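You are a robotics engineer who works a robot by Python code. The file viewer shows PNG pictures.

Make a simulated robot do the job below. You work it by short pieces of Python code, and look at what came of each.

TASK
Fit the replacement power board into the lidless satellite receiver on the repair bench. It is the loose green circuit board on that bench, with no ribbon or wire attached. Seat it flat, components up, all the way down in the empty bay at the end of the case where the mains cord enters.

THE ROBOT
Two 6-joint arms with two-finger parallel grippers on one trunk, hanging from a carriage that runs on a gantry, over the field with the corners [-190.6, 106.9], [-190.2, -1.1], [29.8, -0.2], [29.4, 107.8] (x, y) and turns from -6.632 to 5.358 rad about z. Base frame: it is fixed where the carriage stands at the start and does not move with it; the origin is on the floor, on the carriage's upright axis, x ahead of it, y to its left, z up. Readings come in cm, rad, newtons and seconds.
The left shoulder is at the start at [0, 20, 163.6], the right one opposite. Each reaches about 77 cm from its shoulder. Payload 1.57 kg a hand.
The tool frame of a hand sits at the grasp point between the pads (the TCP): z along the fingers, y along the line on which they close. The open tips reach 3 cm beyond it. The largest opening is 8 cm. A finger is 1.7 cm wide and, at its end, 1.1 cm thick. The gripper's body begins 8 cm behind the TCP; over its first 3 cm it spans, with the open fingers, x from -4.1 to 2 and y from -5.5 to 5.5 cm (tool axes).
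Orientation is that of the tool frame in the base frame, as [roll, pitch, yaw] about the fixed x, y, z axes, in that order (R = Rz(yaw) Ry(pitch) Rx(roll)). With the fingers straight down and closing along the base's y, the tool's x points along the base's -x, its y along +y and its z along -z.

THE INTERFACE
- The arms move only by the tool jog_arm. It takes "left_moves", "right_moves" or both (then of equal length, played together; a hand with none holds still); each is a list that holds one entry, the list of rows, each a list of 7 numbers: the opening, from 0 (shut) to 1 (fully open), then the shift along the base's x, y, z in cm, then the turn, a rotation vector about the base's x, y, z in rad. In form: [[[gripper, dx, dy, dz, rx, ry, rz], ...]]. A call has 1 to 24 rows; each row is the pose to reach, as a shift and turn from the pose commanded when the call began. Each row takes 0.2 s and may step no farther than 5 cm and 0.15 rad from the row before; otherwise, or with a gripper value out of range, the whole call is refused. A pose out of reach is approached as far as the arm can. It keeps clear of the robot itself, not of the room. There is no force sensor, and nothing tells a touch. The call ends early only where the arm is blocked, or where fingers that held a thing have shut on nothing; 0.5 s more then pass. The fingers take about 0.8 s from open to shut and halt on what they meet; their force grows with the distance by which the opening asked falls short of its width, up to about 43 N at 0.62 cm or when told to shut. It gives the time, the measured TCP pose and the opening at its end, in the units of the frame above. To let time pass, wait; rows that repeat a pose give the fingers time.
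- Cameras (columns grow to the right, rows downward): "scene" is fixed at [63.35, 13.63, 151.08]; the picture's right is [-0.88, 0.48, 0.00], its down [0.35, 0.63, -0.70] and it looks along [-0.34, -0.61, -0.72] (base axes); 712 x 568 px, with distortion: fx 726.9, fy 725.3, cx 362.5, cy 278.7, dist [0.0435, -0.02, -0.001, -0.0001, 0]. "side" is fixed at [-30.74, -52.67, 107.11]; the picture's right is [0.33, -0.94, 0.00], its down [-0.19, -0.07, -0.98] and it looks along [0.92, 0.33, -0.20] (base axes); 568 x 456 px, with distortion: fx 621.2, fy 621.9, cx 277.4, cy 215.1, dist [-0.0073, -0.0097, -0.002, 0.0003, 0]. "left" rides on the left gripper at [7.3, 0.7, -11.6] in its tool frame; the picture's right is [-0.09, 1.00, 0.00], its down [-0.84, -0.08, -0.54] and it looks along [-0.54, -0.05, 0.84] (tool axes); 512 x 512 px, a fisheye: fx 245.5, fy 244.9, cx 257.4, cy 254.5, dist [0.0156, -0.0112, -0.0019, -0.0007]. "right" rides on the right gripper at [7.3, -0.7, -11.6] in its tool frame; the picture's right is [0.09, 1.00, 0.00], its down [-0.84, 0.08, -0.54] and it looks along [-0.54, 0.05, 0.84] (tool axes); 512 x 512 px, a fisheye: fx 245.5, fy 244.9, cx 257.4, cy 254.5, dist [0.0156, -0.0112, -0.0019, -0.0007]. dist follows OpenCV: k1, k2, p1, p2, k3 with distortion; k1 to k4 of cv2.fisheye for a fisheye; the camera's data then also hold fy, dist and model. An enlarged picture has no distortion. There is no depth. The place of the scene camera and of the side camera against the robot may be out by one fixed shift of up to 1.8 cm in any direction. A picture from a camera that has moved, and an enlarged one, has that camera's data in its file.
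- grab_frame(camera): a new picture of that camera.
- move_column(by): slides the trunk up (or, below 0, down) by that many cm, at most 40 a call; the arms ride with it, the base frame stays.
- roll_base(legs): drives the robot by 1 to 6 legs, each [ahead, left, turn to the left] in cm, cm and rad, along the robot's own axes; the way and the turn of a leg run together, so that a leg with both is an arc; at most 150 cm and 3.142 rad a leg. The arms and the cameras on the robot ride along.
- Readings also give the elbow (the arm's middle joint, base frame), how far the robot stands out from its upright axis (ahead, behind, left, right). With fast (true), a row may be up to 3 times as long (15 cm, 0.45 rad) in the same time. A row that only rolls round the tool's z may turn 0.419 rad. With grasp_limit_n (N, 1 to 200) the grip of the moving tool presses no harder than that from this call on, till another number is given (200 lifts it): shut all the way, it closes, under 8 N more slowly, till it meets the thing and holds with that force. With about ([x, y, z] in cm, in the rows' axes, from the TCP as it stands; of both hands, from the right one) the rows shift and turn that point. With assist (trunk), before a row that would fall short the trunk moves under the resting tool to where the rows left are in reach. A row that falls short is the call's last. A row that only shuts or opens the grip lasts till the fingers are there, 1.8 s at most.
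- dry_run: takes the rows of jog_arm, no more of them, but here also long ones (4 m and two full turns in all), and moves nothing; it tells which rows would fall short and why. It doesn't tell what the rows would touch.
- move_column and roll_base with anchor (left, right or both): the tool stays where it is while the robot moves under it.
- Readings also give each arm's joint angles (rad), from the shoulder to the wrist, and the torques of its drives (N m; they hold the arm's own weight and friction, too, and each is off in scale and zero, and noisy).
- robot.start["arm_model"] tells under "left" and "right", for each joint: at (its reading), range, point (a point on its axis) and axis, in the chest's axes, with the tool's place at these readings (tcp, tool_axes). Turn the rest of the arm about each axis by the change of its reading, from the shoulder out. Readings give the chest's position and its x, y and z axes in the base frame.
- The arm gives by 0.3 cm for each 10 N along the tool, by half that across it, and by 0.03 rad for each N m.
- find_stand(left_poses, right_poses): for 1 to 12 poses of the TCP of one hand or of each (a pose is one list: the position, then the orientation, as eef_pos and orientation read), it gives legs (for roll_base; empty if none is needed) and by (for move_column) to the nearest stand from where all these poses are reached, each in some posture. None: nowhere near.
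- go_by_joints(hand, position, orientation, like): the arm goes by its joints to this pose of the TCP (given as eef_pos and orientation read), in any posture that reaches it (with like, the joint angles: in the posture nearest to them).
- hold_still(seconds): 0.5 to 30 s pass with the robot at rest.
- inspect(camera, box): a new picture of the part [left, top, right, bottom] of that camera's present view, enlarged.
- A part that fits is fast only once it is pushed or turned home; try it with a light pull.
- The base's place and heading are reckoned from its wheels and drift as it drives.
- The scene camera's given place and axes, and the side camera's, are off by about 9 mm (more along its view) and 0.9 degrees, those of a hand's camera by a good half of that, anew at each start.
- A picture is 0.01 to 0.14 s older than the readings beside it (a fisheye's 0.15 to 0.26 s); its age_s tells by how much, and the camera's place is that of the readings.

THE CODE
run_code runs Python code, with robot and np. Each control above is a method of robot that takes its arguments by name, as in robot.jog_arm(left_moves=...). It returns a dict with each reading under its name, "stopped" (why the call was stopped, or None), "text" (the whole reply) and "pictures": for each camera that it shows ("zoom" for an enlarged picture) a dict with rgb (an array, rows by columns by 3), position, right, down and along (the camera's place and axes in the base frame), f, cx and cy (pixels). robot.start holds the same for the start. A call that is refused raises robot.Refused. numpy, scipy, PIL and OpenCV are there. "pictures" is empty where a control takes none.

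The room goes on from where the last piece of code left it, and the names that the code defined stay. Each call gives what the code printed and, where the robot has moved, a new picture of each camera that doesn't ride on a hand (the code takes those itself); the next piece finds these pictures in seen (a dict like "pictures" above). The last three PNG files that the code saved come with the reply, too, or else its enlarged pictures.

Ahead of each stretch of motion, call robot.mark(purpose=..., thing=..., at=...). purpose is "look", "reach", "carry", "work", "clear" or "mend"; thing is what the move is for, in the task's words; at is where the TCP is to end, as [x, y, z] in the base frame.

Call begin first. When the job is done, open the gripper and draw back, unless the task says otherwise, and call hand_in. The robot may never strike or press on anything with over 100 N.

Request:
begin()

```text
The code runs in /workdir/runs/start0.
time: 0.0
left_eef_pos: [27.29, -2.62, 100.11]
left_orientation: [3.14, 0.001, 3.141]
left_grip_width: 8.01
left_joint angles: [-0.691, 0.564, 0.0, 0.337, 0.0, -0.899, 0.691]
left_joint torques: [0.49, 10.74, 0.07, 2.38, -0.13, -0.07, -0.11]
left_elbow: [14.65, 7.98, 139.76]
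right_eef_pos: [14.93, -23.08, 94.61]
right_orientation: [-3.142, 0.001, -3.142]
right_grip_width: 8.02
right_joint angles: [0.208, -0.178, 0.0, 1.138, 0.0, -0.96, -0.208]
right_joint torques: [0.15, 2.46, 0.13, 4.11, 0.01, -0.01, 0.01]
right_elbow: [-1.81, -19.46, 133.24]
trunk travel left (down, up): [-63.6, 0.0]
robot x, y, heading: [-0.11, 0.07, 0.002]
stands out: [32.4, 9.4, 28.8, 28.6]
chest position: [0.01, 0.11, 163.67]
chest axes: [[1.0, 0.0, 0.0], [0.0, 1.0, 0.0], [0.0, 0.0, 1.0]]
at 0 s; pictures: scene, side
```

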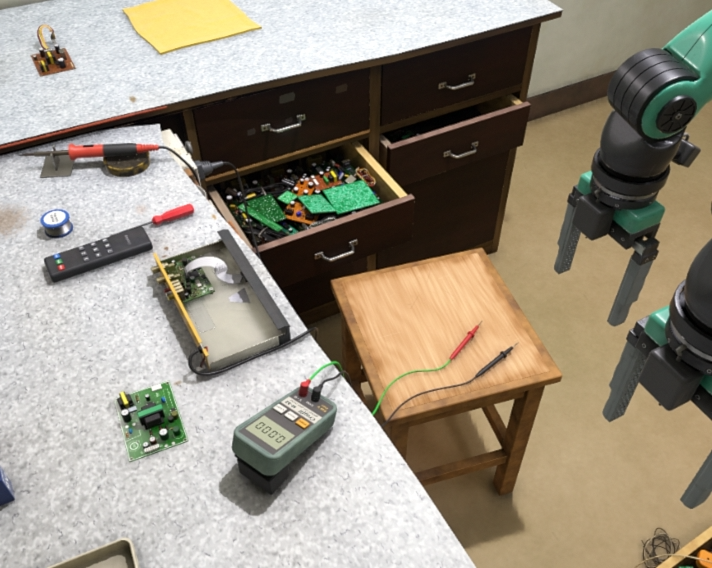

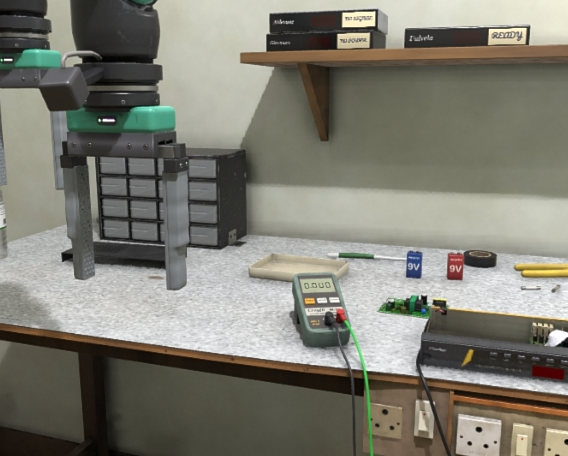

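```python
from PIL import Image
print(robot.start.keys())
print(robot.start['arm_model'])
def save(p,name):
    Image.fromarray(p['rgb']).save(name)
z1=robot.inspect(camera='scene',box=[100,370,205,475])['pictures']['zoom']; save(z1,'z1.png')
z2=robot.inspect(camera='scene',box=[140,215,320,395])['pictures']['zoom']; save(z2,'z2.png')
z3=robot.inspect(camera='side',box=[368,260,568,410])['pictures']['zoom']; save(z3,'z3.png')
for z in (z1,z2,z3): print({k:(v if k!='rgb' else v.shape) for k,v in z.items()})
```

```text
dict_keys(['stopped', 'text', 'time', 'left_eef_pos', 'left_orientation', 'left_grip_width', 'left_joint angles', 'left_joint torques', 'left_elbow', 'right_eef_pos', 'right_orientation', 'right_grip_width', 'right_joint angles', 'right_joint torques', 'right_elbow', 'trunk travel left (down, up)', 'robot x, y, heading', 'stands out', 'chest position', 'chest axes', 'pictures', 'arm_model'])
{'left': {'at': [-0.69028, 0.56444, 0.0, 0.33667, 0.0, -0.89972, 0.69028], 'range': [[-1.8675, 1.8675], [-1.15192, 2.16421], [0.0, 0.0], [0.03491, 2.56563], [-2.86234, 2.86234], [-0.95993, 2.00713], [-3.00197, 3.00197]], 'point': [[0.0, 19.96, 9.52], [0.0, 19.96, 0.0], [3.75, 16.86, -7.68], [14.67, 7.84, -23.8], [17.62, 5.41, -31.09], [27.28, -2.57, -41.02], [27.29, -2.58, -48.02]], 'axis': [[0.0, 0.0, 1.0], [-0.6368, -0.7711, 0.0], [0.0, 0.0, 0.0], [-0.6368, -0.7711, 0.0], [-0.6045, 0.4992, 0.6208], [-0.6368, -0.771, 0.0], [-0.0011, 0.0008, 1.0]], 'slides': [False, False, False, False, False, False, False], 'tcp': [27.31, -2.59, -63.52], 'tool_axes': [[-1.0, 0.0, -0.0011], [0.0, 1.0, -0.0008], [0.0011, -0.0008, -1.0]]}, 'right': {'at': [0.20717, -0.17837, 0.0, 1.13848, 0.0, -0.95993, -0.20735], 'range': [[-1.8675, 1.8675], [-1.15192, 2.16421], [0.0, 0.0], [0.03491, 2.56563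], [-2.86234, 2.86234], [-0.95993, 2.00713], [-3.00197, 3.00197]], 'point': [[0.0, -19.96, 9.52], [0.0, -19.96, 0.0], [-1.58, -19.63, -8.94], [-2.04, -19.53, -30.4], [2.11, -20.4, -37.45], [14.93, -23.1, -46.62], [14.93, -23.1, -53.62]], 'axis': [[0.0, 0.0, -1.0], [-0.2058, -0.9786, 0.0], [0.0, 0.0, 0.0], [-0.2058, -0.9786, 0.0], [0.8017, -0.1686, -0.5735], [-0.2058, -0.9786, -0.0001], [0.0001, 0.0, -1.0]], 'slides': [False, False, False, False, False, False, False], 'tcp': [14.93, -23.1, -69.12], 'tool_axes': [[-1.0, 0.0, -0.0001], [0.0, 1.0, 0.0], [0.0001, 0.0, -1.0]]}}
{'position': array([ 63.35,  13.63, 151.08]), 'right': array([-0.8759,  0.4825,  0.    ]), 'down': array([ 0.3464,  0.6288, -0.6962]), 'along': array([-0.3359, -0.6098, -0.7179]), 'f': 3957.3, 'cx': 1493.2, 'cy': -496.0, 'age_s': 0.077, 'rgb': (571, 712, 3)}
{'position': array([ 63.35,  13.63, 151.08]), 'right': array([-0.8759,  0.4825,  0.    ]), 'down': array([ 0.3464,  0.6288, -0.6962]), 'along': array([-0.3359, -0.6098, -0.7179]), 'f': 2301.4, 'cx': 773.9, 'cy': 202.0, 'age_s': 0.077, 'rgb': (571, 712, 3)}
{'position': array([-30.74, -52.67, 107.11]), 'right': array([ 0.3336, -0.9427,  0.    ]), 'down': array([-0.1861, -0.0658, -0.9803]), 'along': array([ 0.9242,  0.3271, -0.1974]), 'f': 1753.6, 'cx': -255.9, 'cy': -113.4, 'age_s': 0.106, 'rgb': (453, 568, 3)}
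at 0 s; pictures: z1.png, z2.png, z3.png
```

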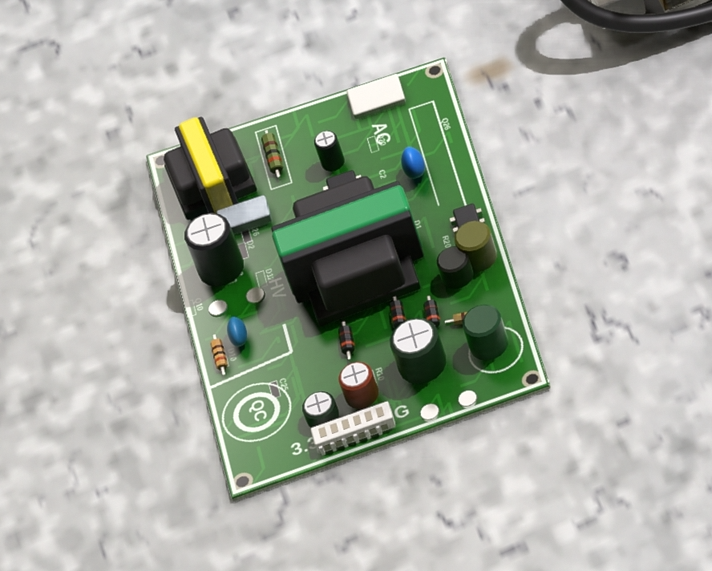

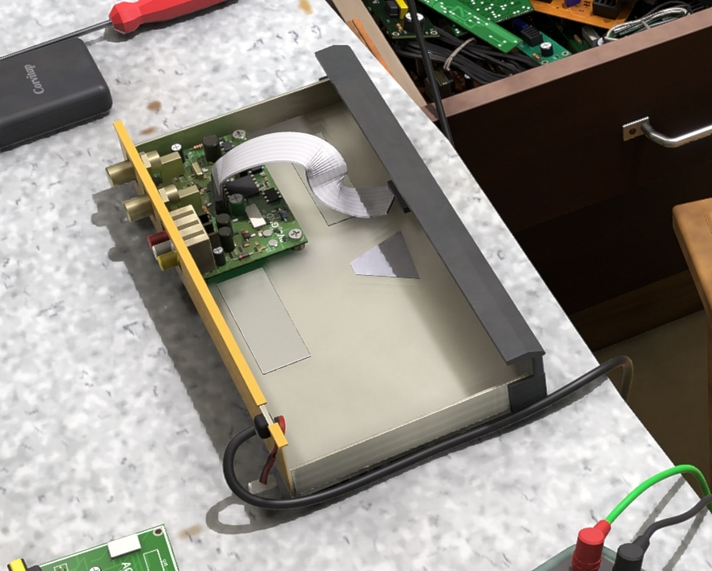

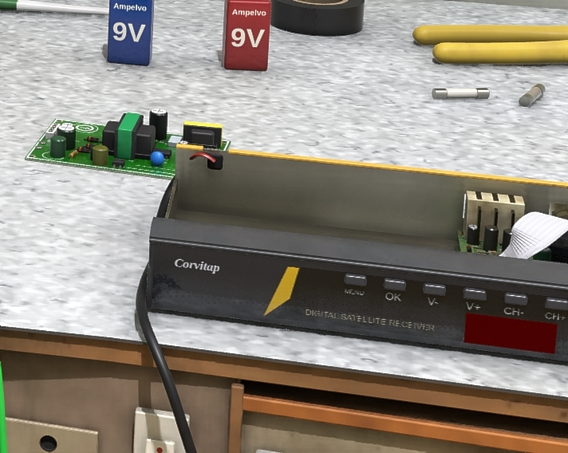

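```python
z4=robot.inspect(camera='side',box=[370,275,465,335])['pictures']['zoom']; save(z4,'z4.png')
z5=robot.inspect(camera='scene',box=[180,285,300,385])['pictures']['zoom']; save(z5,'z5.png')
z6=robot.inspect(camera='side',box=[405,295,505,385])['pictures']['zoom']; save(z6,'z6.png')
for z in (z4,z5,z6): print({k:(v if k!='rgb' else v.shape) for k,v in z.items()})
print({k:(v if k!='rgb' else v.shape) for k,v in robot.start['pictures']['scene'].items()})
```

```text
{'position': array([-30.74, -52.67, 107.11]), 'right': array([ 0.3336, -0.9427,  0.    ]), 'down': array([-0.1861, -0.0658, -0.9803]), 'along': array([ 0.9242,  0.3271, -0.1974]), 'f': 3704.4, 'cx': -552.8, 'cy': -310.1, 'age_s': 0.106, 'rgb': (453, 568, 3)}
{'position': array([ 63.35,  13.63, 151.08]), 'right': array([-0.8759,  0.4825,  0.    ]), 'down': array([ 0.3464,  0.6288, -0.6962]), 'along': array([-0.3359, -0.6098, -0.7179]), 'f': 4145.1, 'cx': 1052.9, 'cy': -36.1, 'age_s': 0.077, 'rgb': (571, 712, 3)}
{'position': array([-30.74, -52.67, 107.11]), 'right': array([ 0.3336, -0.9427,  0.    ]), 'down': array([-0.1861, -0.0658, -0.9803]), 'along': array([ 0.9242,  0.3271, -0.1974]), 'f': 3109.0, 'cx': -606.7, 'cy': -400.1, 'age_s': 0.106, 'rgb': (453, 568, 3)}
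{'position': array([ 63.35,  13.63, 151.08]), 'right': array([-0.8759,  0.4825,  0.    ]), 'down': array([ 0.3464,  0.6288, -0.6962]), 'along': array([-0.3359, -0.6098, -0.7179]), 'f': 726.9, 'cx': 362.5, 'cy': 278.7, 'fy': 725.3, 'dist': array([ 0.0435, -0.02  , -0.001 , -0.0001,  0.    ]), 'model': 'radial', 'age_s': 0.077, 'rgb': (568, 712, 3)}
at 0 s; pictures: z4.png, z5.png, z6.png
```

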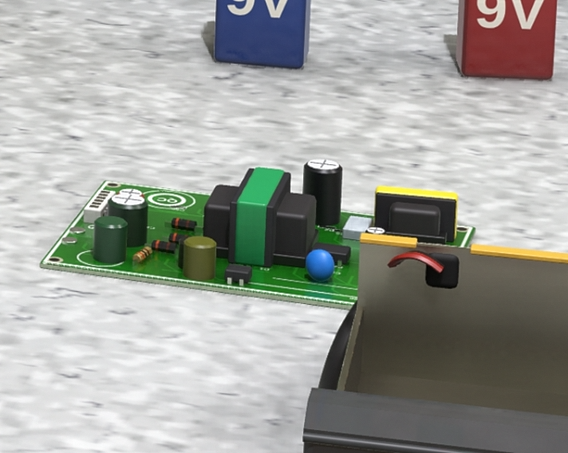

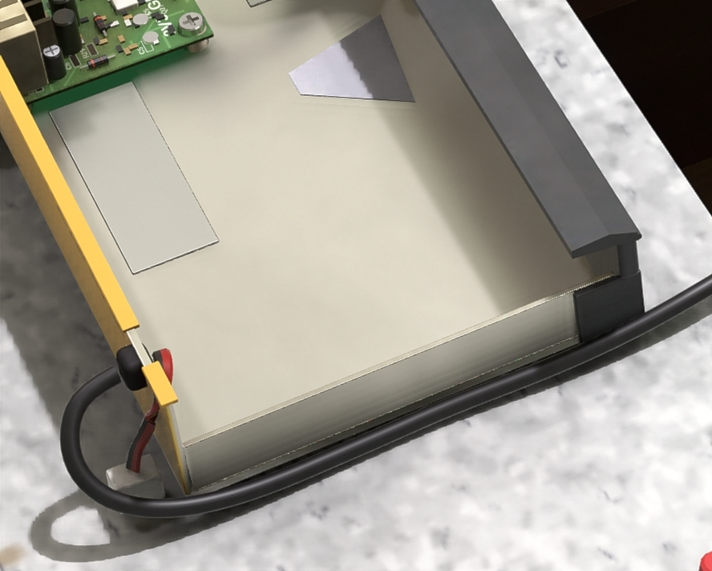

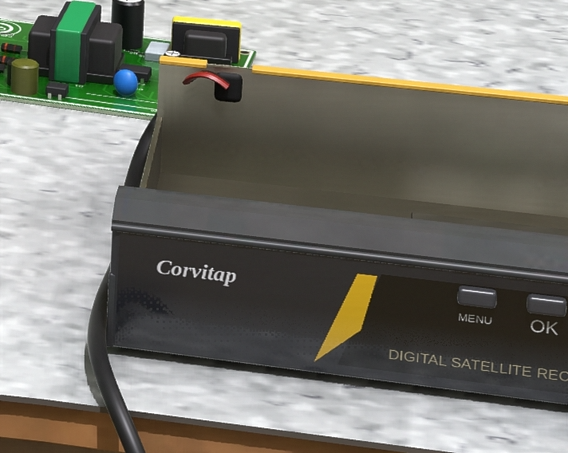

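```python
def ray(p,uv):
    d=p['along']+p['right']*(uv[0]-p['cx'])/p['f']+p['down']*(uv[1]-p['cy'])/p.get('fy',p['f'])
    return np.array(p['position'],float),d/np.linalg.norm(d)
def tri(*obs):
    A=np.zeros((3,3));b=np.zeros(3);R=[]
    for p,uv in obs:
        o,d=ray(p,uv);M=np.eye(3)-np.outer(d,d);A+=M;b+=M@o;R.append((o,M))
    X=np.linalg.solve(A,b)
    return X,[round(float(np.linalg.norm(M@(X-o))),2) for o,M in R]
def onz(p,uv,z):
    o,d=ray(p,uv);return o+d*(z-o[2])/d[2]
def proj(p,X):
    v=np.array(X)-p['position'];return np.array([p['cx']+p['f']*(v@p['right'])/(v@p['along']),p['cy']+p['f']*(v@p['down'])/(v@p['along'])])
np.set_printoptions(precision=2,suppress=True)
for n,a,b in [('B',(549,385),(41,265)),('C',(231,497),(104,181)),('D',(147,154),(476,228)),('cap',(206,230),(323,164)),('cap2',(415,336),(128,199)),('olive',(473,236),(199,242)),('trB',(412,207),(236,201)),('trD',(274,231),(286,170)),('smallcap',(325,140),(375,230))]:
    print(n,*tri((z1,a),(z4,b)))
for n,a,b in [('rear top corner',(177,400),(160,60)),('notch',(137,326),(252,69)),('front lip',(572,256),(119,187))]:
    print(n,*tri((z5,a),(z6,b)))
```

```text
B [ 58.86 -37.35  74.34] [0.39, 0.39]
C [ 65.8  -37.84  74.45] [0.48, 0.48]
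D [ 64.99 -47.58  74.52] [0.39, 0.39]
cap [ 64.35 -43.69  76.03] [0.41, 0.41]
cap2 [ 61.11 -39.13  75.58] [0.38, 0.38]
olive [ 59.14 -41.22  75.33] [0.36, 0.36]
trB [ 60.13 -41.98  76.18] [0.38, 0.38]
trD [ 63.04 -42.86  76.17] [0.37, 0.37]
smallcap [ 61.28 -45.31  75.42] [0.36, 0.36]
rear top corner [ 52.75 -45.63  78.07] [0.25, 0.25]
notch [ 52.8  -48.06  78.09] [0.25, 0.25]
front lip [ 43.31 -45.52  77.9 ] [0.12, 0.12]
at 0 s; pictures: none, as the robot has not moved
```

```python
zb=74.4
P={n:onz(z1,uv,zb) for n,uv in dict(A=(444,58),B=(549,385),C=(231,497),D=(147,154)).items()}
print(P)
for a,b in ['AB','BC','CD','DA']:
    d=P[b]-P[a];print(a,b,np.linalg.norm(d),np.degrees(np.arctan2(d[1],d[0])))
print('ctr',sum(P.values())/4)
for n,uv in dict(t1=(274,231),t2=(404,186),t3=(412,207),t4=(279,254)).items(): print(n,onz(z1,uv,76.3))
for n,uv,z in [('rear top near',(177,400),78.07),('rear bottom near',(190,492),74.3),('side top rear',(184,444),76.5),('side top front',(574,291),76.5),('side bottom front',(580,343),74.3),('lip',(572,256),77.9),('front outer',(641,236),77.9),('front bottom',(644,314),74.3),('mainboard corner',(214,37),75.2),('mainboard rear',(28,102),75.2),('post',(199,48),74.5),('label',(133,273),74.5),('label',(218,241),74.5),('label',(133,82),74.5),('wire',(168,352),77.6)]:
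    print(n,onz(z5,uv,z))
for n,uv,z in [('rear top far',(120,122),78.07),('lip far',(316,54),77.9),('lip near',(507,362),77.9),('rear top near',(287,443),78.07)]:
    print(n,onz(z2,uv,z))
```

```text
{'A': array([ 58.16, -47.47,  74.4 ]), 'B': array([ 58.98, -37.75,  74.4 ]), 'C': array([ 65.96, -38.42,  74.4 ]), 'D': array([ 65.1 , -48.16,  74.4 ])}
A B 9.749960154621983 85.20565993842848
B C 7.017194404614572 -5.460098979757186
C D 9.777461583339692 -95.06945288998558
D A 6.970624259576779 174.31030734763715
ctr [ 62.05 -42.95  74.4 ]
t1 [ 63.14 -43.21  76.3 ]
t2 [ 60.22 -42.97  76.3 ]
t3 [ 60.24 -42.34  76.3 ]
t4 [ 63.22 -42.57  76.3 ]
rear top near [ 52.8  -45.95  78.07]
rear bottom near [ 52.93 -46.35  74.3 ]
side top rear [ 52.87 -45.97  76.5 ]
side top front [ 43.34 -45.81  76.5 ]
side bottom front [ 43.28 -46.03  74.3 ]
lip [ 43.33 -45.67  77.9 ]
front outer [ 41.68 -45.45  77.9 ]
front bottom [ 41.58 -46.11  74.3 ]
mainboard corner [ 47.5  -58.74  75.2 ]
mainboard rear [ 52.31 -58.88  75.2 ]
post [ 47.82 -59.23  74.5 ]
label [ 51.84 -53.02  74.5 ]
label [ 49.69 -52.98  74.5 ]
label [ 49.68 -58.93  74.5 ]
wire [ 52.42 -47.73  77.6 ]
rear top far [ 52.92 -67.28  78.07]
lip far [ 43.36 -67.5   77.9 ]
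lip near [ 43.27 -45.77  77.9 ]
rear top near [ 52.8  -46.01  78.07]
at 0 s; pictures: none, as the robot has not moved
```

```python
import cv2
def crop(p,box,s,name,grid=20):
    l,t,r,b=box
    im=cv2.resize(p['rgb'][t:b,l:r],None,fx=s,fy=s,interpolation=cv2.INTER_CUBIC).copy()
    im=(255*(im/255.)**0.7).astype(np.uint8)
    for x in range((l//grid+1)*grid,r,grid):
        X=int((x-l+.5)*s);cv2.line(im,(X,0),(X,8),(255,0,0),1);cv2.putText(im,str(x),(X-12,20),0,0.38,(255,0,0),1)
    for y in range((t//grid+1)*grid,b,grid):
        Y=int((y-t+.5)*s);cv2.line(im,(0,Y),(8,Y),(255,0,0),1);cv2.putText(im,str(y),(10,Y+4),0,0.38,(255,0,0),1)
    for x in range((l//grid+1)*grid,r,grid):
        for y in range((t//grid+1)*grid,b,grid):
            cv2.circle(im,(int((x-l+.5)*s),int((y-t+.5)*s)),1,(255,0,255),-1)
    Image.fromarray(im).save(name)
crop(z1,(170,110,510,410),3,'c1.png')
crop(z4,(80,140,400,310),3,'c2.png')
for yaw in (np.pi-0.09, np.pi/2-0.09, -np.pi/2-0.09):
    r=robot.find_stand(right_poses=[[61.7,-42.7,78,np.pi,0,yaw],[61.7,-42.7,88,np.pi,0,yaw],[47.7,-52,86,np.pi,0,yaw+.09],[47.7,-52,78,np.pi,0,yaw+.09]])
    print(r['text'])
```

```text
legs: None
by: None
legs: None
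by: None
legs: None
by: None
at 0 s; pictures: scene, side, c1.png, c2.png
```

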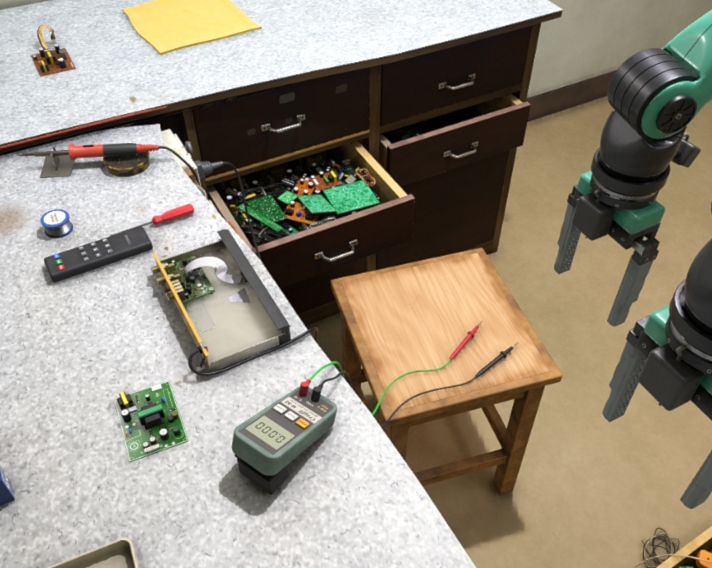

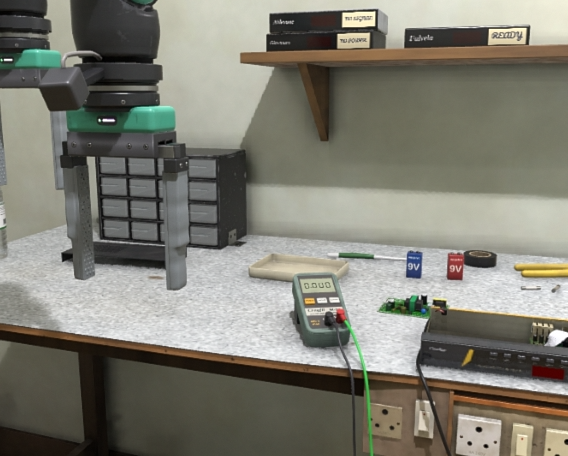

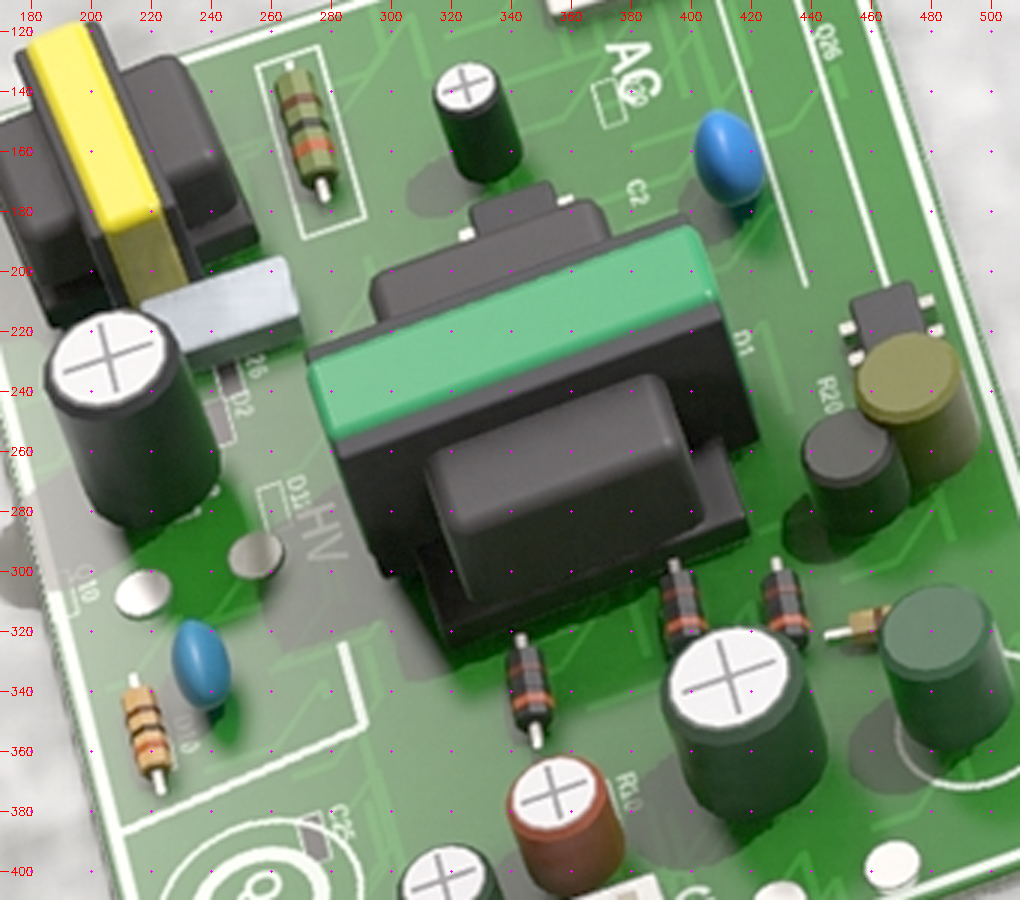

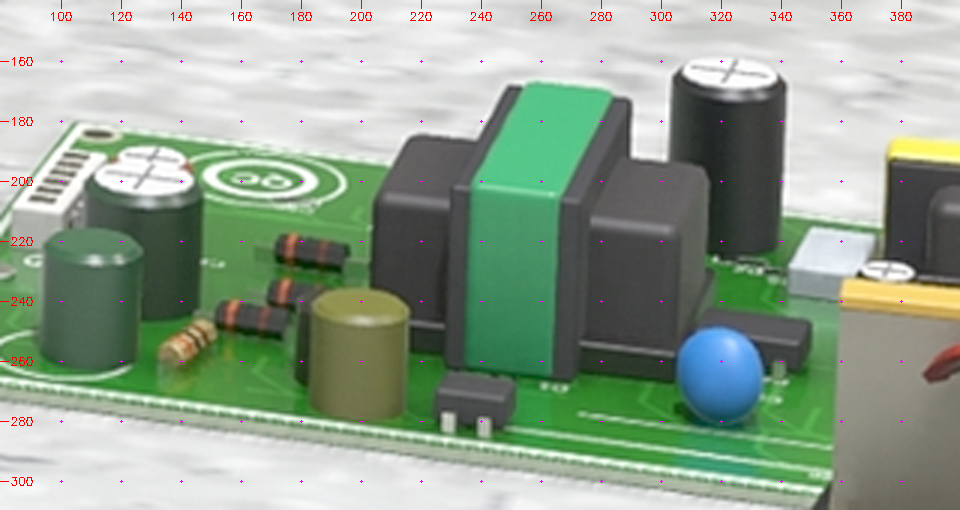

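```python
from scipy.spatial.transform import Rotation as Rot
from scipy.optimize import least_squares
AM=robot.start['arm_model']
def fk(hand,q,pts=False):
    m=AM[hand];R=np.eye(3);t=np.zeros(3);PP=[]
    for i in range(7):
        a=np.array(m['axis'][i]);p=np.array(m['point'][i]);PP.append(R@p+t)
        if np.linalg.norm(a)<.5: continue
        Ri=Rot.from_rotvec(a/np.linalg.norm(a)*(q[i]-m['at'][i])).as_matrix()
        t=t+R@(p-Ri@p);R=R@Ri
    out=(R@np.array(m['tcp'])+t,R@np.array(m['tool_axes']).T)
    return out+(PP,) if pts else out
for hand in ('right','left'):
  for pose in ([61.7,-42.7,78],[61.7,-42.7,84],[47.7,-52,78],[47.7,-52,84]):
    for yaw in (np.pi-0.09, np.pi/2-0.09, -np.pi/2-0.09):
        r=robot.find_stand(**{hand+'_poses':[pose+[np.pi,0,yaw]]})
        print(hand,pose,round(yaw,2),r['text'].replace('\n',' '))
```

```text
right [61.7, -42.7, 78] 3.05 legs: None by: None
right [61.7, -42.7, 78] 1.48 legs: None by: None
right [61.7, -42.7, 78] -1.66 legs: None by: None
right [61.7, -42.7, 84] 3.05 legs: None by: None
right [61.7, -42.7, 84] 1.48 legs: None by: None
right [61.7, -42.7, 84] -1.66 legs: None by: None
right [47.7, -52, 78] 3.05 legs: None by: None
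right [47.7, -52, 78] 1.48 legs: None by: None
right [47.7, -52, 78] -1.66 legs: None by: None
right [47.7, -52, 84] 3.05 legs: None by: None
right [47.7, -52, 84] 1.48 legs: None by: None
right [47.7, -52, 84] -1.66 legs: None by: None
left [61.7, -42.7, 78] 3.05 legs: None by: None
left [61.7, -42.7, 78] 1.48 legs: None by: None
left [61.7, -42.7, 78] -1.66 legs: None by: None
left [61.7, -42.7, 84] 3.05 legs: None by: None
left [61.7, -42.7, 84] 1.48 legs: None by: None
left [61.7, -42.7, 84] -1.66 legs: None by: None
left [47.7, -52, 78] 3.05 legs: None by: None
left [47.7, -52, 78] 1.48 legs: None by: None
left [47.7, -52, 78] -1.66 legs: None by: None
left [47.7, -52, 84] 3.05 legs: None by: None
left [47.7, -52, 84] 1.48 legs: None by: None
left [47.7, -52, 84] -1.66 legs: None by: None
at 0 s; pictures: scene, side
```

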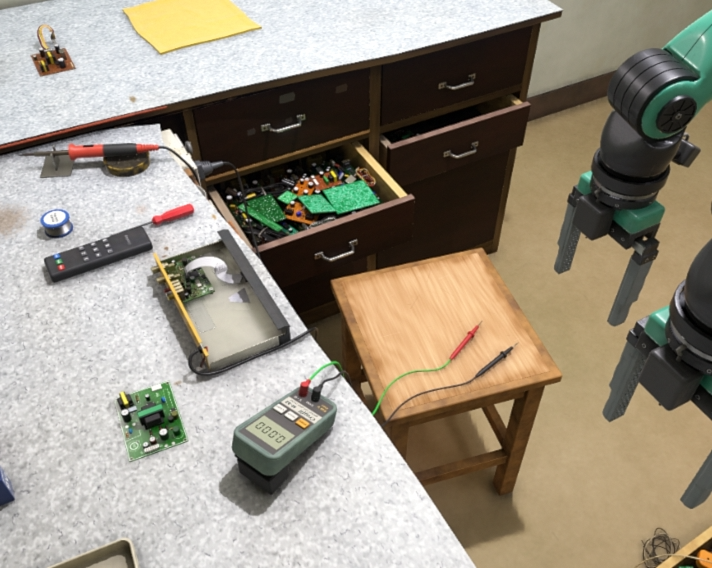

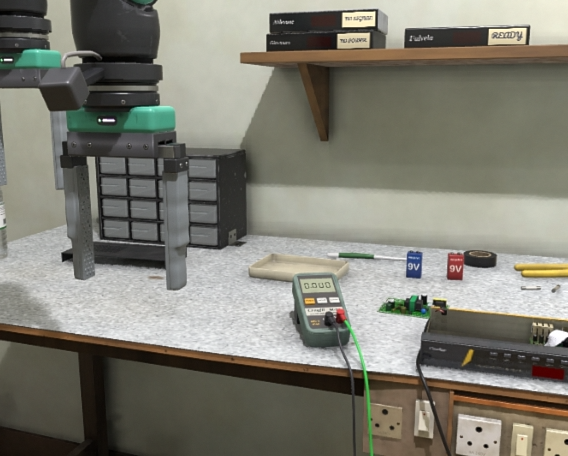

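```python
idx=[0,1,3,4,5,6]
def ik(hand,pos,R,base,q0):
    # base=(x,y,heading,chestz)
    Rb=Rot.from_euler('z',base[2]).as_matrix()
    p=Rb.T@(np.array(pos)-[base[0],base[1],base[3]]);Rt=Rb.T@R
    rg=np.array(AM[hand]['range'])[idx]
    def f(x):
        q=np.zeros(7);q[idx]=x
        a,b=fk(hand,q)
        return np.r_[a-p,30*Rot.from_matrix(b@Rt.T).as_rotvec()]
    s=least_squares(f,np.clip(np.array(q0)[idx],rg[:,0]+1e-4,rg[:,1]-1e-4),bounds=(rg[:,0],rg[:,1]))
    q=np.zeros(7);q[idx]=s.x
    return q,np.linalg.norm(s.fun)
def Rd(yaw): return Rot.from_euler('xyz',[np.pi,0,yaw]).as_matrix()
# planar envelope, tool vertical
for e in (0.035,0.1,0.2,0.3,0.4,0.5,0.6,0.8):
    row=[]
    for w in (-0.96,-0.9,-0.85,-0.8,-0.7):
        q=[0,-w-e,0,e,0,w,0];p,R=fk('right',q);row.append((round(p[0],1),round(p[2],1)))
    print(e,[(float(a),float(b)) for a,b in row])
for h in (0,0.2,0.4,0.5,0.6,0.7):
    s=np.array([29.5,0])+20*np.array([np.sin(h),-np.cos(h)])
    print(h,s,np.linalg.norm(s-[61.7,-42.7]),np.linalg.norm(s-[47.7,-52]))
for pose in ([45,-30,78],[50,-35,78],[55,-38,78],[40,-48,78],[44,-50,78]):
    print(pose,robot.find_stand(right_poses=[pose+[np.pi,0,np.pi]])['text'].replace('\n',' '))
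```

```text
0.035 [(43.5, -54.3), (41.6, -56.8), (39.8, -58.9), (37.9, -60.8), (33.9, -64.4)]
0.1 [(42.5, -55.9), (40.4, -58.4), (38.5, -60.4), (36.6, -62.3), (32.4, -65.7)]
0.2 [(40.6, -58.4), (38.4, -60.7), (36.4, -62.6), (34.4, -64.4), (30.0, -67.6)]
0.3 [(38.5, -60.6), (36.2, -62.8), (34.1, -64.6), (32.0, -66.3), (27.5, -69.2)]
0.4 [(36.3, -62.6), (33.8, -64.7), (31.6, -66.3), (29.4, -67.9), (24.7, -70.6)]
0.5 [(33.8, -64.4), (31.2, -66.3), (29.0, -67.8), (26.7, -69.2), (21.9, -71.7)]
0.6 [(31.1, -65.9), (28.5, -67.7), (26.2, -69.0), (23.8, -70.3), (18.9, -72.4)]
0.8 [(25.5, -68.1), (22.7, -69.5), (20.3, -70.6), (17.9, -71.6), (12.9, -73.1)]
0 [ 29.5 -20. ] 39.39708111015333 36.813584449222006
0.2 [ 33.47 -19.6 ] 36.47314336581262 35.38460463635863
0.4 [ 37.29 -18.42] 34.42944956500946 35.1558896811516
0.5 [ 39.09 -17.55] 33.818913207982156 35.508400121156754
0.6 [ 40.79 -16.51] 33.51413528649463 36.15912333500749
0.7 [ 42.38 -15.3 ] 33.52651432755794 37.08608599109947
[45, -30, 78] legs: [[29.84, 0.12, 0.0], [0.0, 0.0, 0.524]] by: -20.0
[50, -35, 78] legs: [[29.84, 0.12, 0.0], [0.0, 0.0, 0.524]] by: -20.0
[55, -38, 78] legs: [[29.84, 0.12, 0.0], [0.0, 0.0, 0.524]] by: -20.0
[40, -48, 78] legs: None by: None
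[44, -50, 78] legs: None by: None
at 0 s; pictures: scene, side
```

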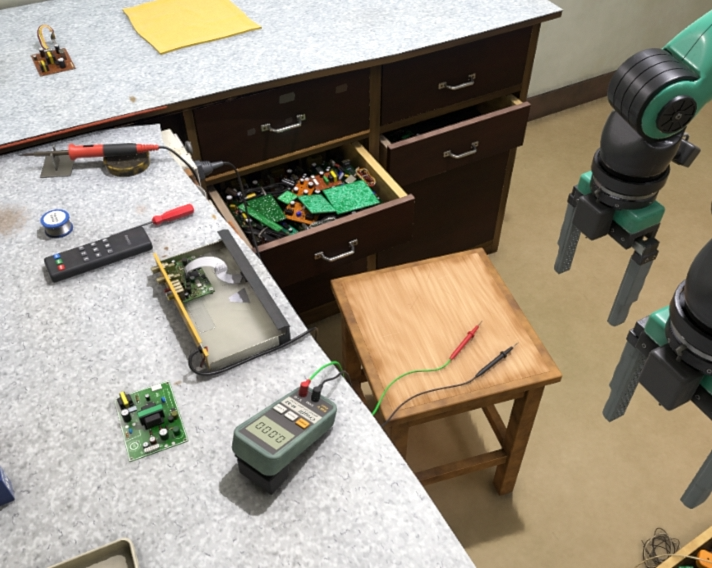

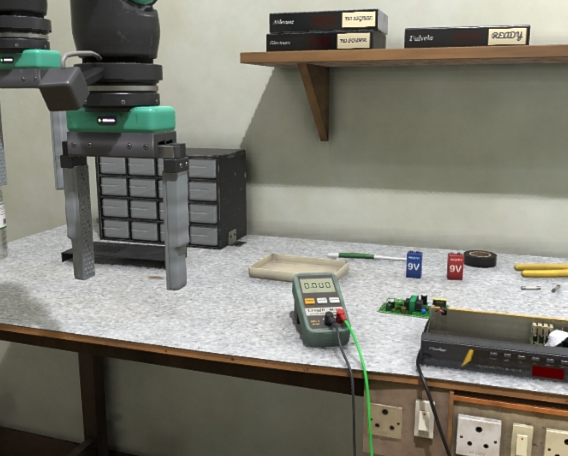

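```python
ctr=sum(P.values())/4; ang=np.radians(-5.2)
eu=np.array([np.cos(ang),np.sin(ang),0]);ev=np.array([-np.sin(ang),np.cos(ang),0])
def loc(X): d=X-ctr; return np.array([d@eu,d@ev,d[2]])
# shift side camera so that it agrees with scene camera on the board
prs=[((549,385),(41,265)),((147,154),(476,228)),((205.5,229),(323,164)),((413.5,336),(128,199)),((325,138),(375,230))]
def res(s):
    q=dict(z4);q['position']=z4['position']+s
    return np.concatenate([proj(q,P[k])-uv for k,uv in (('B',(41,265)),('C',(104,181)),('D',(476,228)))]+[s*1.0])
s=least_squares(res,np.zeros(3));print(s.x,s.fun)
z4c=dict(z4);z4c['position']=z4['position']+s.x
for n,a,b in [('bigcap',(205.5,229),(323,164)),('cap2',(413.5,336),(128,199)),('olive',(472.5,234),(199.5,241)),('smallcap',(325,138),(375,230)),('redcap',(354,374),(130,193)),('tape -x+y',(408,209),(237,202)),('tape -x-y',(400,186),(265,204)),('tape +x+y',(281,254),(255,168)),('tape +x-y',(273,231),(283,171)),('blue',(412.5,161),(319,264)),('green',(482,319),(110,221))]:
    X,e=tri((z1,a),(z4c,b));print(n,loc(X),e)
for n,a,h in [('core bot -x+y',(422,256),0),('core bot +x+y',(298,302),0),('core top -x+y',(409,213),1.7),('core top +x+y',(283,261),1.7),('core top +x-y',(271,227),1.7),('core top -x-y',(398,181),1.7),('flange',(419,288),0),('flange',(319,326),0),('bob top',(318,273),1.35),('bob top',(394,246),1.35),('bob top',(293,203),1.35),('bob top',(368,175),1.35),('black top',(452.5,258),.7),('black bot',(457.5,274),0),('IC',(326,179),.35),('IC',(352,170),.35),('gray',(264,195),.35),('gray',(270,211),.35)]:
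    print(n,loc(onz(z1,a,zb+h)))
z7=robot.inspect(camera='side',box=[40,140,220,300])['pictures']['zoom']; save(z7,'z7.png')
z8=robot.inspect(camera='scene',box=[540,190,680,335])['pictures']['zoom']; save(z8,'z8.png')
h0=robot.grab_frame(camera='right')['pictures']['right']; save(h0,'h0.png')
```

```text
[-0.22 -0.9   0.36] [-4.14 -2.99  4.96 -0.35 -0.5   3.39 -0.22 -0.9   0.36]
bigcap [ 2.52 -1.06  1.61] [0.0, 0.0]
cap2 [-1.09  3.23  1.15] [0.02, 0.02]
olive [-2.91  0.93  0.94] [0.05, 0.05]
smallcap [-0.41 -2.97  1.  ] [0.05, 0.05]
redcap [0.32 3.49 0.85] [0.01, 0.01]
tape -x+y [-1.75  0.27  1.7 ] [0.04, 0.04]
tape -x-y [-1.72 -0.42  1.73] [0.05, 0.05]
tape +x+y [1.09 0.41 1.74] [0.02, 0.02]
tape +x-y [ 1.14 -0.3   1.74] [0.0, 0.0]
blue [-2.1  -1.92  0.49] [0.05, 0.05]
green [-2.58  3.31  1.02] [0.03, 0.03]
core bot -x+y [-1.72  0.43  0.  ]
core bot +x+y [1.12 0.52 0.  ]
core top -x+y [-1.76  0.42  1.7 ]
core top +x+y [1.1  0.56 1.7 ]
core top +x-y [ 1.16 -0.45  1.7 ]
core top -x-y [-1.72 -0.53  1.7 ]
flange [-1.46  1.24  0.  ]
flange [0.82 1.33 0.  ]
bob top [0.47 0.92 1.35]
bob top [-1.24  0.9   1.35]
bob top [ 0.6  -1.16  1.35]
bob top [-1.13 -1.23  1.35]
black top [-2.36  1.27  0.7 ]
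black bot [-2.35  1.23  0.  ]
IC [-0.18 -2.28  0.35]
IC [-0.78 -2.28  0.35]
gray [ 1.22 -2.41  0.35]
gray [ 1.18 -1.92  0.35]
at 0 s; pictures: z7.png, z8.png, h0.png
```

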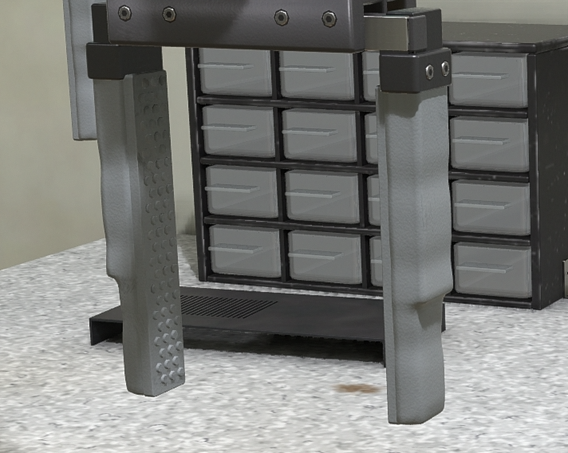

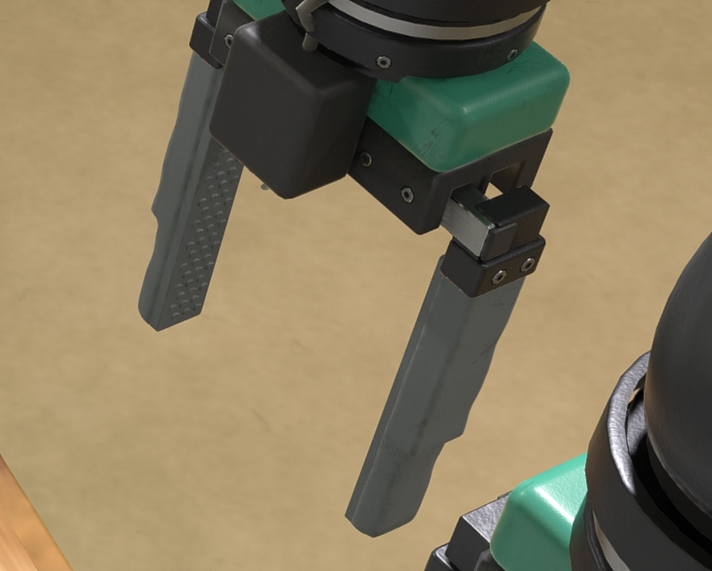

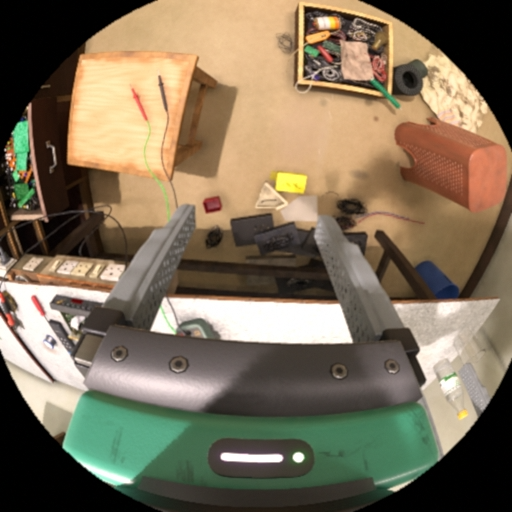

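```python
def Rg(yawb,tilt):
    # closing along the board's u; fingers lean toward -v
    return (Rot.from_euler('z',yawb)*Rot.from_euler('x',-tilt)*Rot.from_euler('xyz',[np.pi,0,np.pi/2])).as_matrix()
print(Rg(0,.2))
for tilt in (0.2,0.26,0.32):
  for h in (0.45,0.6,0.75):
    out=[]
    for tip,yb in (([61.75,-42.6,75.55],ang),([47.7,-52,75.7],0)):
        R=Rg(yb,tilt);pos=np.array(tip)-3*R[:,2];ok=[]
        for cz in np.arange(136,149,0.5):
            q,e=ik('right',pos,R,(29.5,0,h,cz),[1.3,.3,0,.7,0,-.8,0])
            if e<0.02: ok.append((float(cz),q))
        out.append((ok[0][0],ok[-1][0],ok[len(ok)//2][1]) if ok else None)
    print(tilt,h,out)
print(robot.dry_run(right_moves=[[[1,0,0,-d,0,0,0] for d in (2,4,5,6,7,8,10,12)]])['text'])
sc=robot.start['pictures']['scene'];sd=robot.start['pictures']['side']
print('bench edge',onz(sc,(475,567),74.3),onz(sc,(200,185),74.3),onz(sd,(0,323),74.3))
print('meter top',tri((sc,(236,435)),(sd,(335,274))))
```

```text
[[ 0.    1.    0.  ]
 [ 0.98 -0.   -0.2 ]
 [-0.2   0.   -0.98]]
0.2 0.45 [(143.0, 145.0, array([ 1.13,  0.35,  0.  ,  0.61, -0.22, -0.86,  1.11])), (142.0, 145.5, array([ 1.7 ,  0.31,  0.  ,  0.69, -0.09, -0.81,  0.37]))]
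0.2 0.6 [(143.5, 145.5, array([ 1.38,  0.32,  0.  ,  0.63, -0.21, -0.84,  1.02])), None]
0.2 0.75 [(143.0, 145.5, array([ 1.63,  0.31,  0.  ,  0.65, -0.19, -0.83,  0.9 ])), None]
0.26 0.45 [(143.0, 145.0, array([ 1.09,  0.32,  0.  ,  0.64, -0.3 , -0.85,  1.2 ])), (141.5, 146.0, array([ 1.69,  0.25,  0.  ,  0.77, -0.12, -0.78,  0.41]))]
0.26 0.6 [(143.0, 145.5, array([ 1.34,  0.29,  0.  ,  0.67, -0.28, -0.82,  1.1 ])), None]
0.26 0.75 [(142.5, 146.0, array([ 1.59,  0.27,  0.  ,  0.7 , -0.26, -0.81,  0.99])), None]
0.32 0.45 [(142.5, 145.0, array([ 1.05,  0.3 ,  0.  ,  0.65, -0.38, -0.83,  1.3 ])), (140.5, 146.5, array([ 1.67,  0.18,  0.  ,  0.87, -0.16, -0.76,  0.45]))]
0.32 0.6 [(142.5, 146.0, array([ 1.3 ,  0.26,  0.  ,  0.69, -0.37, -0.8 ,  1.2 ])), None]
0.32 0.75 [(142.0, 146.0, array([ 1.55,  0.22,  0.  ,  0.79, -0.33, -0.82,  1.06])), None]
right hand would fall short: row 4, 5, 6, 7, 8 (row 4: the arm is stretched; short by 0.6 cm and 0.0 rad; the last pose is in reach with the trunk moved by -10.0 cm; with assist the robot looks for a place from which the rows are in reach)
bench edge [37.58 -8.38 74.3 ] [ 40.75 -84.05  74.3 ] [35.59 13.1  74.3 ]
meter top (array([ 54.51, -31.51,  80.76]), [0.08, 0.08])
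at 0 s; pictures: scene, side
```

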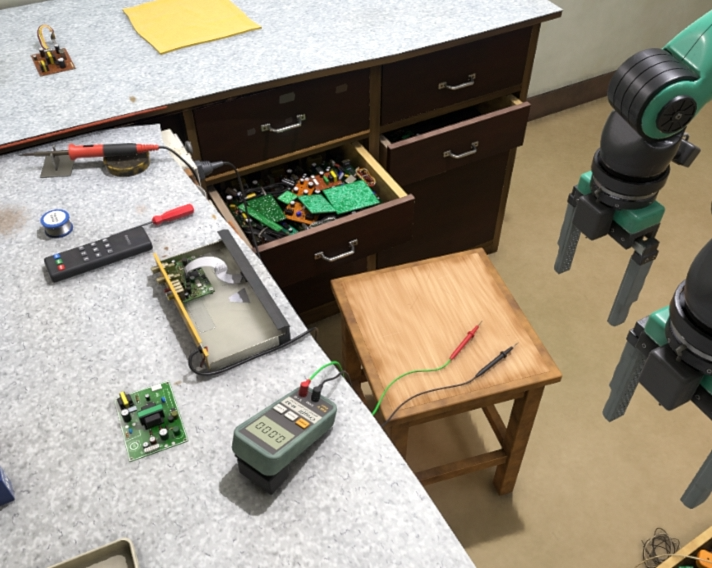

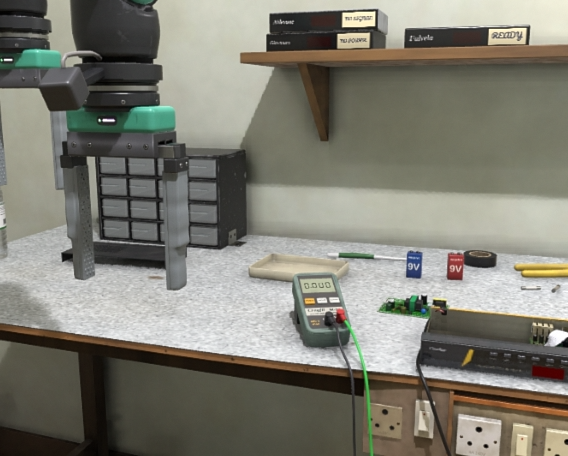

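```python
hl=robot.grab_frame(camera='left')['pictures']['left']; save(hl,'hl.png')
for n,uv in dict(lid1=(62,262),lid2=(185,270),cab=(218,249),cab2=(100,243),bottle=(0,256),tray=(250,277)).items(): print(n,onz(sd,uv,74.3))
st=robot.start
def pose(s,hand='right'): return np.array(s[hand+'_eef_pos'],float),Rot.from_euler('xyz',s[hand+'_orientation']).as_matrix()
H=0.48;BX=29.4;TILT=0.2
Rb=Rot.from_euler('z',H).as_matrix()
R=Rg(ang,TILT);pos=np.array([61.75,-42.6,75.55])-3*R[:,2]
qR,e=ik('right',pos,R,(BX,0,H,144.2),[1.3,.3,0,.7,0,-.8,0]);print(qR,e)
qL=np.array([-0.69,0.15,0,1.25,0,-0.85,0.69])
pL,RL=fk('left',qL);print('left final',Rb@pL+[BX,0,144.2],Rb@RL[:,2])
def jrows(hand,q1,s,n,g0,g1):
    q0=np.array(s[hand+'_joint angles']);C=np.array(s['chest axes']).T
    p0,R0=fk(hand,q0);rows=[]
    for i in range(1,n+1):
        t=i/n;t=0.5*t+0.5*(t*t*(3-2*t))
        p,R=fk(hand,q0+(q1-q0)*t)
        rows.append([g0+(g1-g0)*t,*(C@(p-p0)),*(C@Rot.from_matrix(R@R0.T).as_rotvec())])
    return np.array(rows)
rr=jrows('right',qR,st,20,1,0.52);rl=jrows('left',qL,st,20,1,1)
print(rr[-1],rl[-1],np.linalg.norm(np.diff(rr[:,4:],axis=0),axis=1).max())
print(robot.dry_run(right_moves=[rr.tolist()],left_moves=[rl.tolist()])['text'])
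print(fk('right',qR)[0],pL)
```

```text
lid1 [65.33 25.81 74.3 ]
lid2 [68.42  0.66 74.3 ]
cab [84.65  1.44 74.3 ]
cab2 [80.8  27.98 74.3 ]
bottle [64.86 40.51 74.3 ]
tray [ 68.36 -12.39  74.3 ]
[ 1.18  0.36  0.    0.59 -0.22 -0.84  1.1 ] 2.7314218021563245e-14
left final [61.45  8.91 88.28] [ 0.51 -0.11 -0.85]
[  0.52  -5.59 -29.11   3.41  -0.21  -0.12  -2.13] [ 1.    5.25 -4.29  7.61 -0.35 -0.42 -0.  ] 0.13405673261076648
every row is in reach
[  9.34 -52.22 -65.71] [ 32.55  -6.9  -55.92]
at 0 s; pictures: scene, side, hl.png
```

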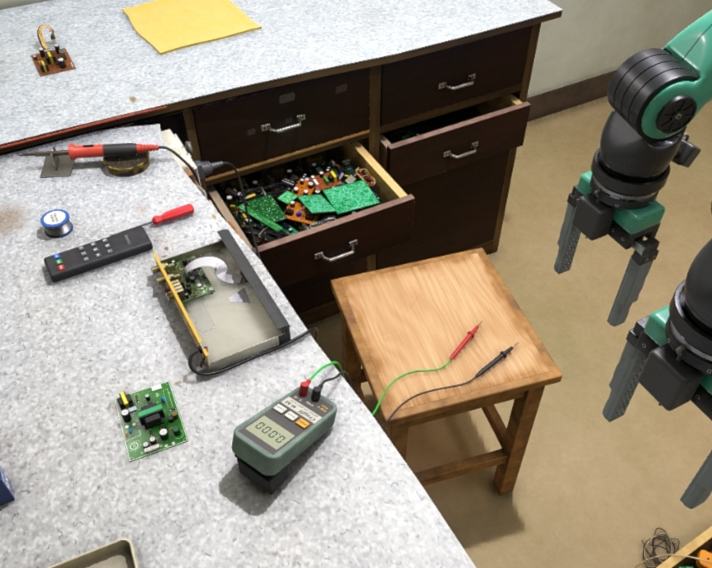

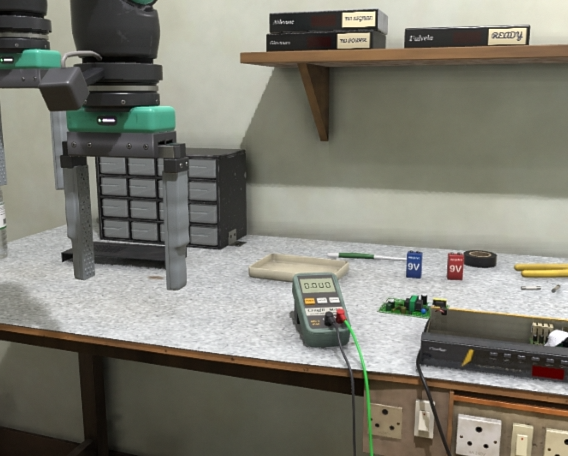

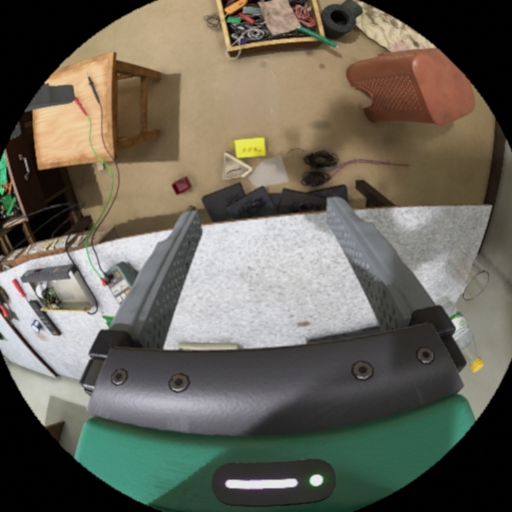

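```python
qL=np.array([-0.69,0.12,0,1.2,0,-0.88,0.69])
rl=jrows('left',qL,st,20,1,1)
robot.mark(purpose='reach',thing='replacement power board',at=[61.8,-42.0,78.5])
s1=robot.jog_arm(right_moves=[rr.tolist()],left_moves=[rl.tolist()]);print(s1['stopped'])
if not s1['stopped']:
    s2=robot.roll_base(legs=[[29.4,0,0],[0,0,H]]);print(s2['text'])
    ha=robot.grab_frame(camera='right')['pictures']['right']; save(ha,'ha.png')
```

```text
None
time: 7.8
left_eef_pos: [57.86, 9.96, 104.54]
left_orientation: [-2.851, 0.334, -2.612]
left_grip_width: 8.01
left_joint angles: [-0.686, 0.12, 0.0, 1.199, 0.007, -0.881, 0.681]
left_joint torques: [-0.13, 7.37, 0.36, 3.72, -0.34, 0.21, -0.05]
left_elbow: [26.86, 16.34, 134.08]
right_eef_pos: [61.71, -41.78, 97.96]
right_orientation: [-3.139, 0.199, 1.487]
right_grip_width: 4.3
right_joint angles: [1.18, 0.344, 0.0, 0.616, -0.218, -0.855, 1.091]
right_joint torques: [0.53, 9.36, 0.13, 4.62, -0.03, 0.11, -0.02]
right_elbow: [48.9, -26.19, 135.89]
trunk travel left (down, up): [-63.6, 0.0]
robot x, y, heading: [29.06, 0.29, 0.48]
stands out: [31.7, 9.4, 28.8, 55.0]
chest position: [29.36, 0.16, 163.69]
chest axes: [[0.8863, 0.4631, 0.0001], [-0.4631, 0.8863, 0.0], [-0.0001, 0.0, 1.0]]
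at 8 s; pictures: scene, side, ha.png
```

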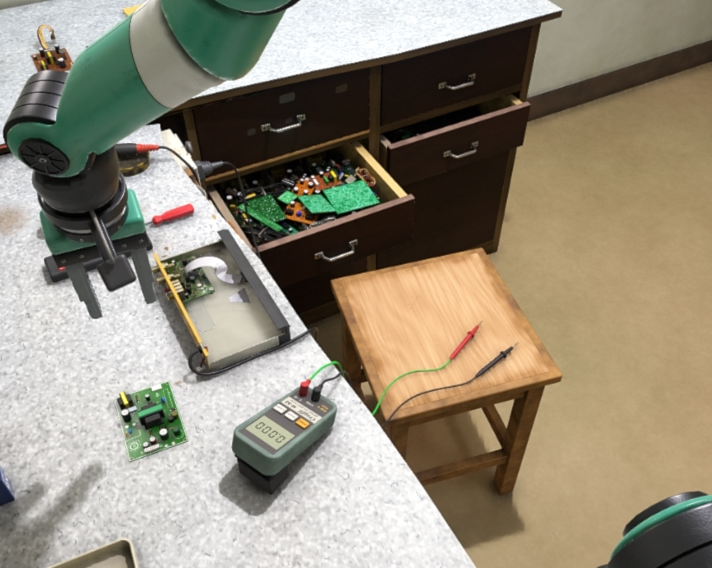

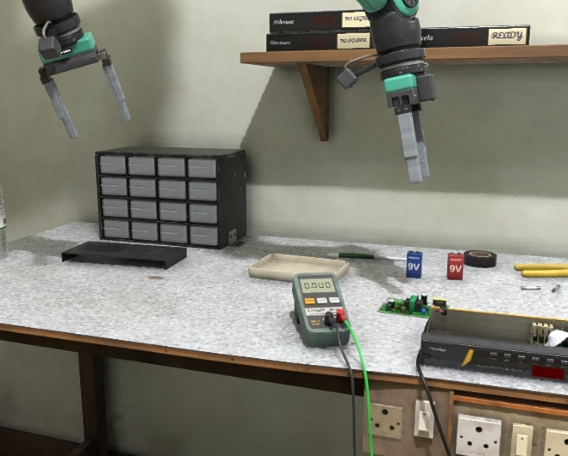

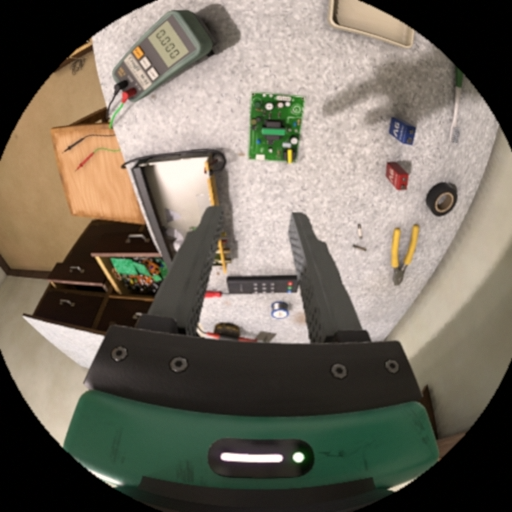

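```python
def insp(cam,box,name):
    z=robot.inspect(camera=cam,box=[int(b) for b in box])['pictures']['zoom'];save(z,name)
    print(name,{k:(v if k!='rgb' else v.shape) for k,v in z.items()});return z
fs_a=insp('side',[365,110,465,195],'fs_a.png')
fc_a=insp('scene',[60,235,180,335],'fc_a.png')
a1=insp('right',[232,83,322,173],'a1.png')
a2=insp('right',[120,135,240,255],'a2.png')
a3=insp('right',[190,180,330,290],'a3.png')
```

```text
fs_a.png {'position': array([-30.74, -52.67, 107.11]), 'right': array([ 0.33, -0.94,  0.  ]), 'down': array([-0.19, -0.07, -0.98]), 'along': array([ 0.92,  0.33, -0.2 ]), 'f': 3316.0, 'cx': -450.7, 'cy': 559.5, 'age_s': 0.09, 'rgb': (453, 568, 3)}
fc_a.png {'position': array([ 63.35,  13.63, 151.08]), 'right': array([-0.88,  0.48,  0.  ]), 'down': array([ 0.35,  0.63, -0.7 ]), 'along': array([-0.34, -0.61, -0.72]), 'f': 4155.3, 'cx': 1734.6, 'cy': 249.0, 'age_s': 0.061, 'rgb': (571, 712, 3)}
a1.png {'position': array([ 61.97, -32.17, 107.89]), 'right': array([ 1.  ,  0.01, -0.02]), 'down': array([ 0.02, -0.72,  0.7 ]), 'along': array([-0.01, -0.7 , -0.72]), 'f': 990.3, 'cx': 156.7, 'cy': 854.0, 'age_s': 0.242, 'rgb': (512, 512, 3)}
a2.png {'position': array([ 61.97, -32.17, 107.89]), 'right': array([ 1.  ,  0.01, -0.02]), 'down': array([ 0.02, -0.72,  0.7 ]), 'along': array([-0.01, -0.7 , -0.72]), 'f': 831.5, 'cx': 570.9, 'cy': 503.9, 'age_s': 0.242, 'rgb': (512, 512, 3)}
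a3.png {'position': array([ 61.97, -32.17, 107.89]), 'right': array([ 1.  ,  0.01, -0.02]), 'down': array([ 0.02, -0.72,  0.7 ]), 'along': array([-0.01, -0.7 , -0.72]), 'f': 846.8, 'cx': 245.7, 'cy': 329.1, 'age_s': 0.242, 'rgb': (512, 512, 3)}
at 8 s; pictures: a1.png, a2.png, a3.png
```

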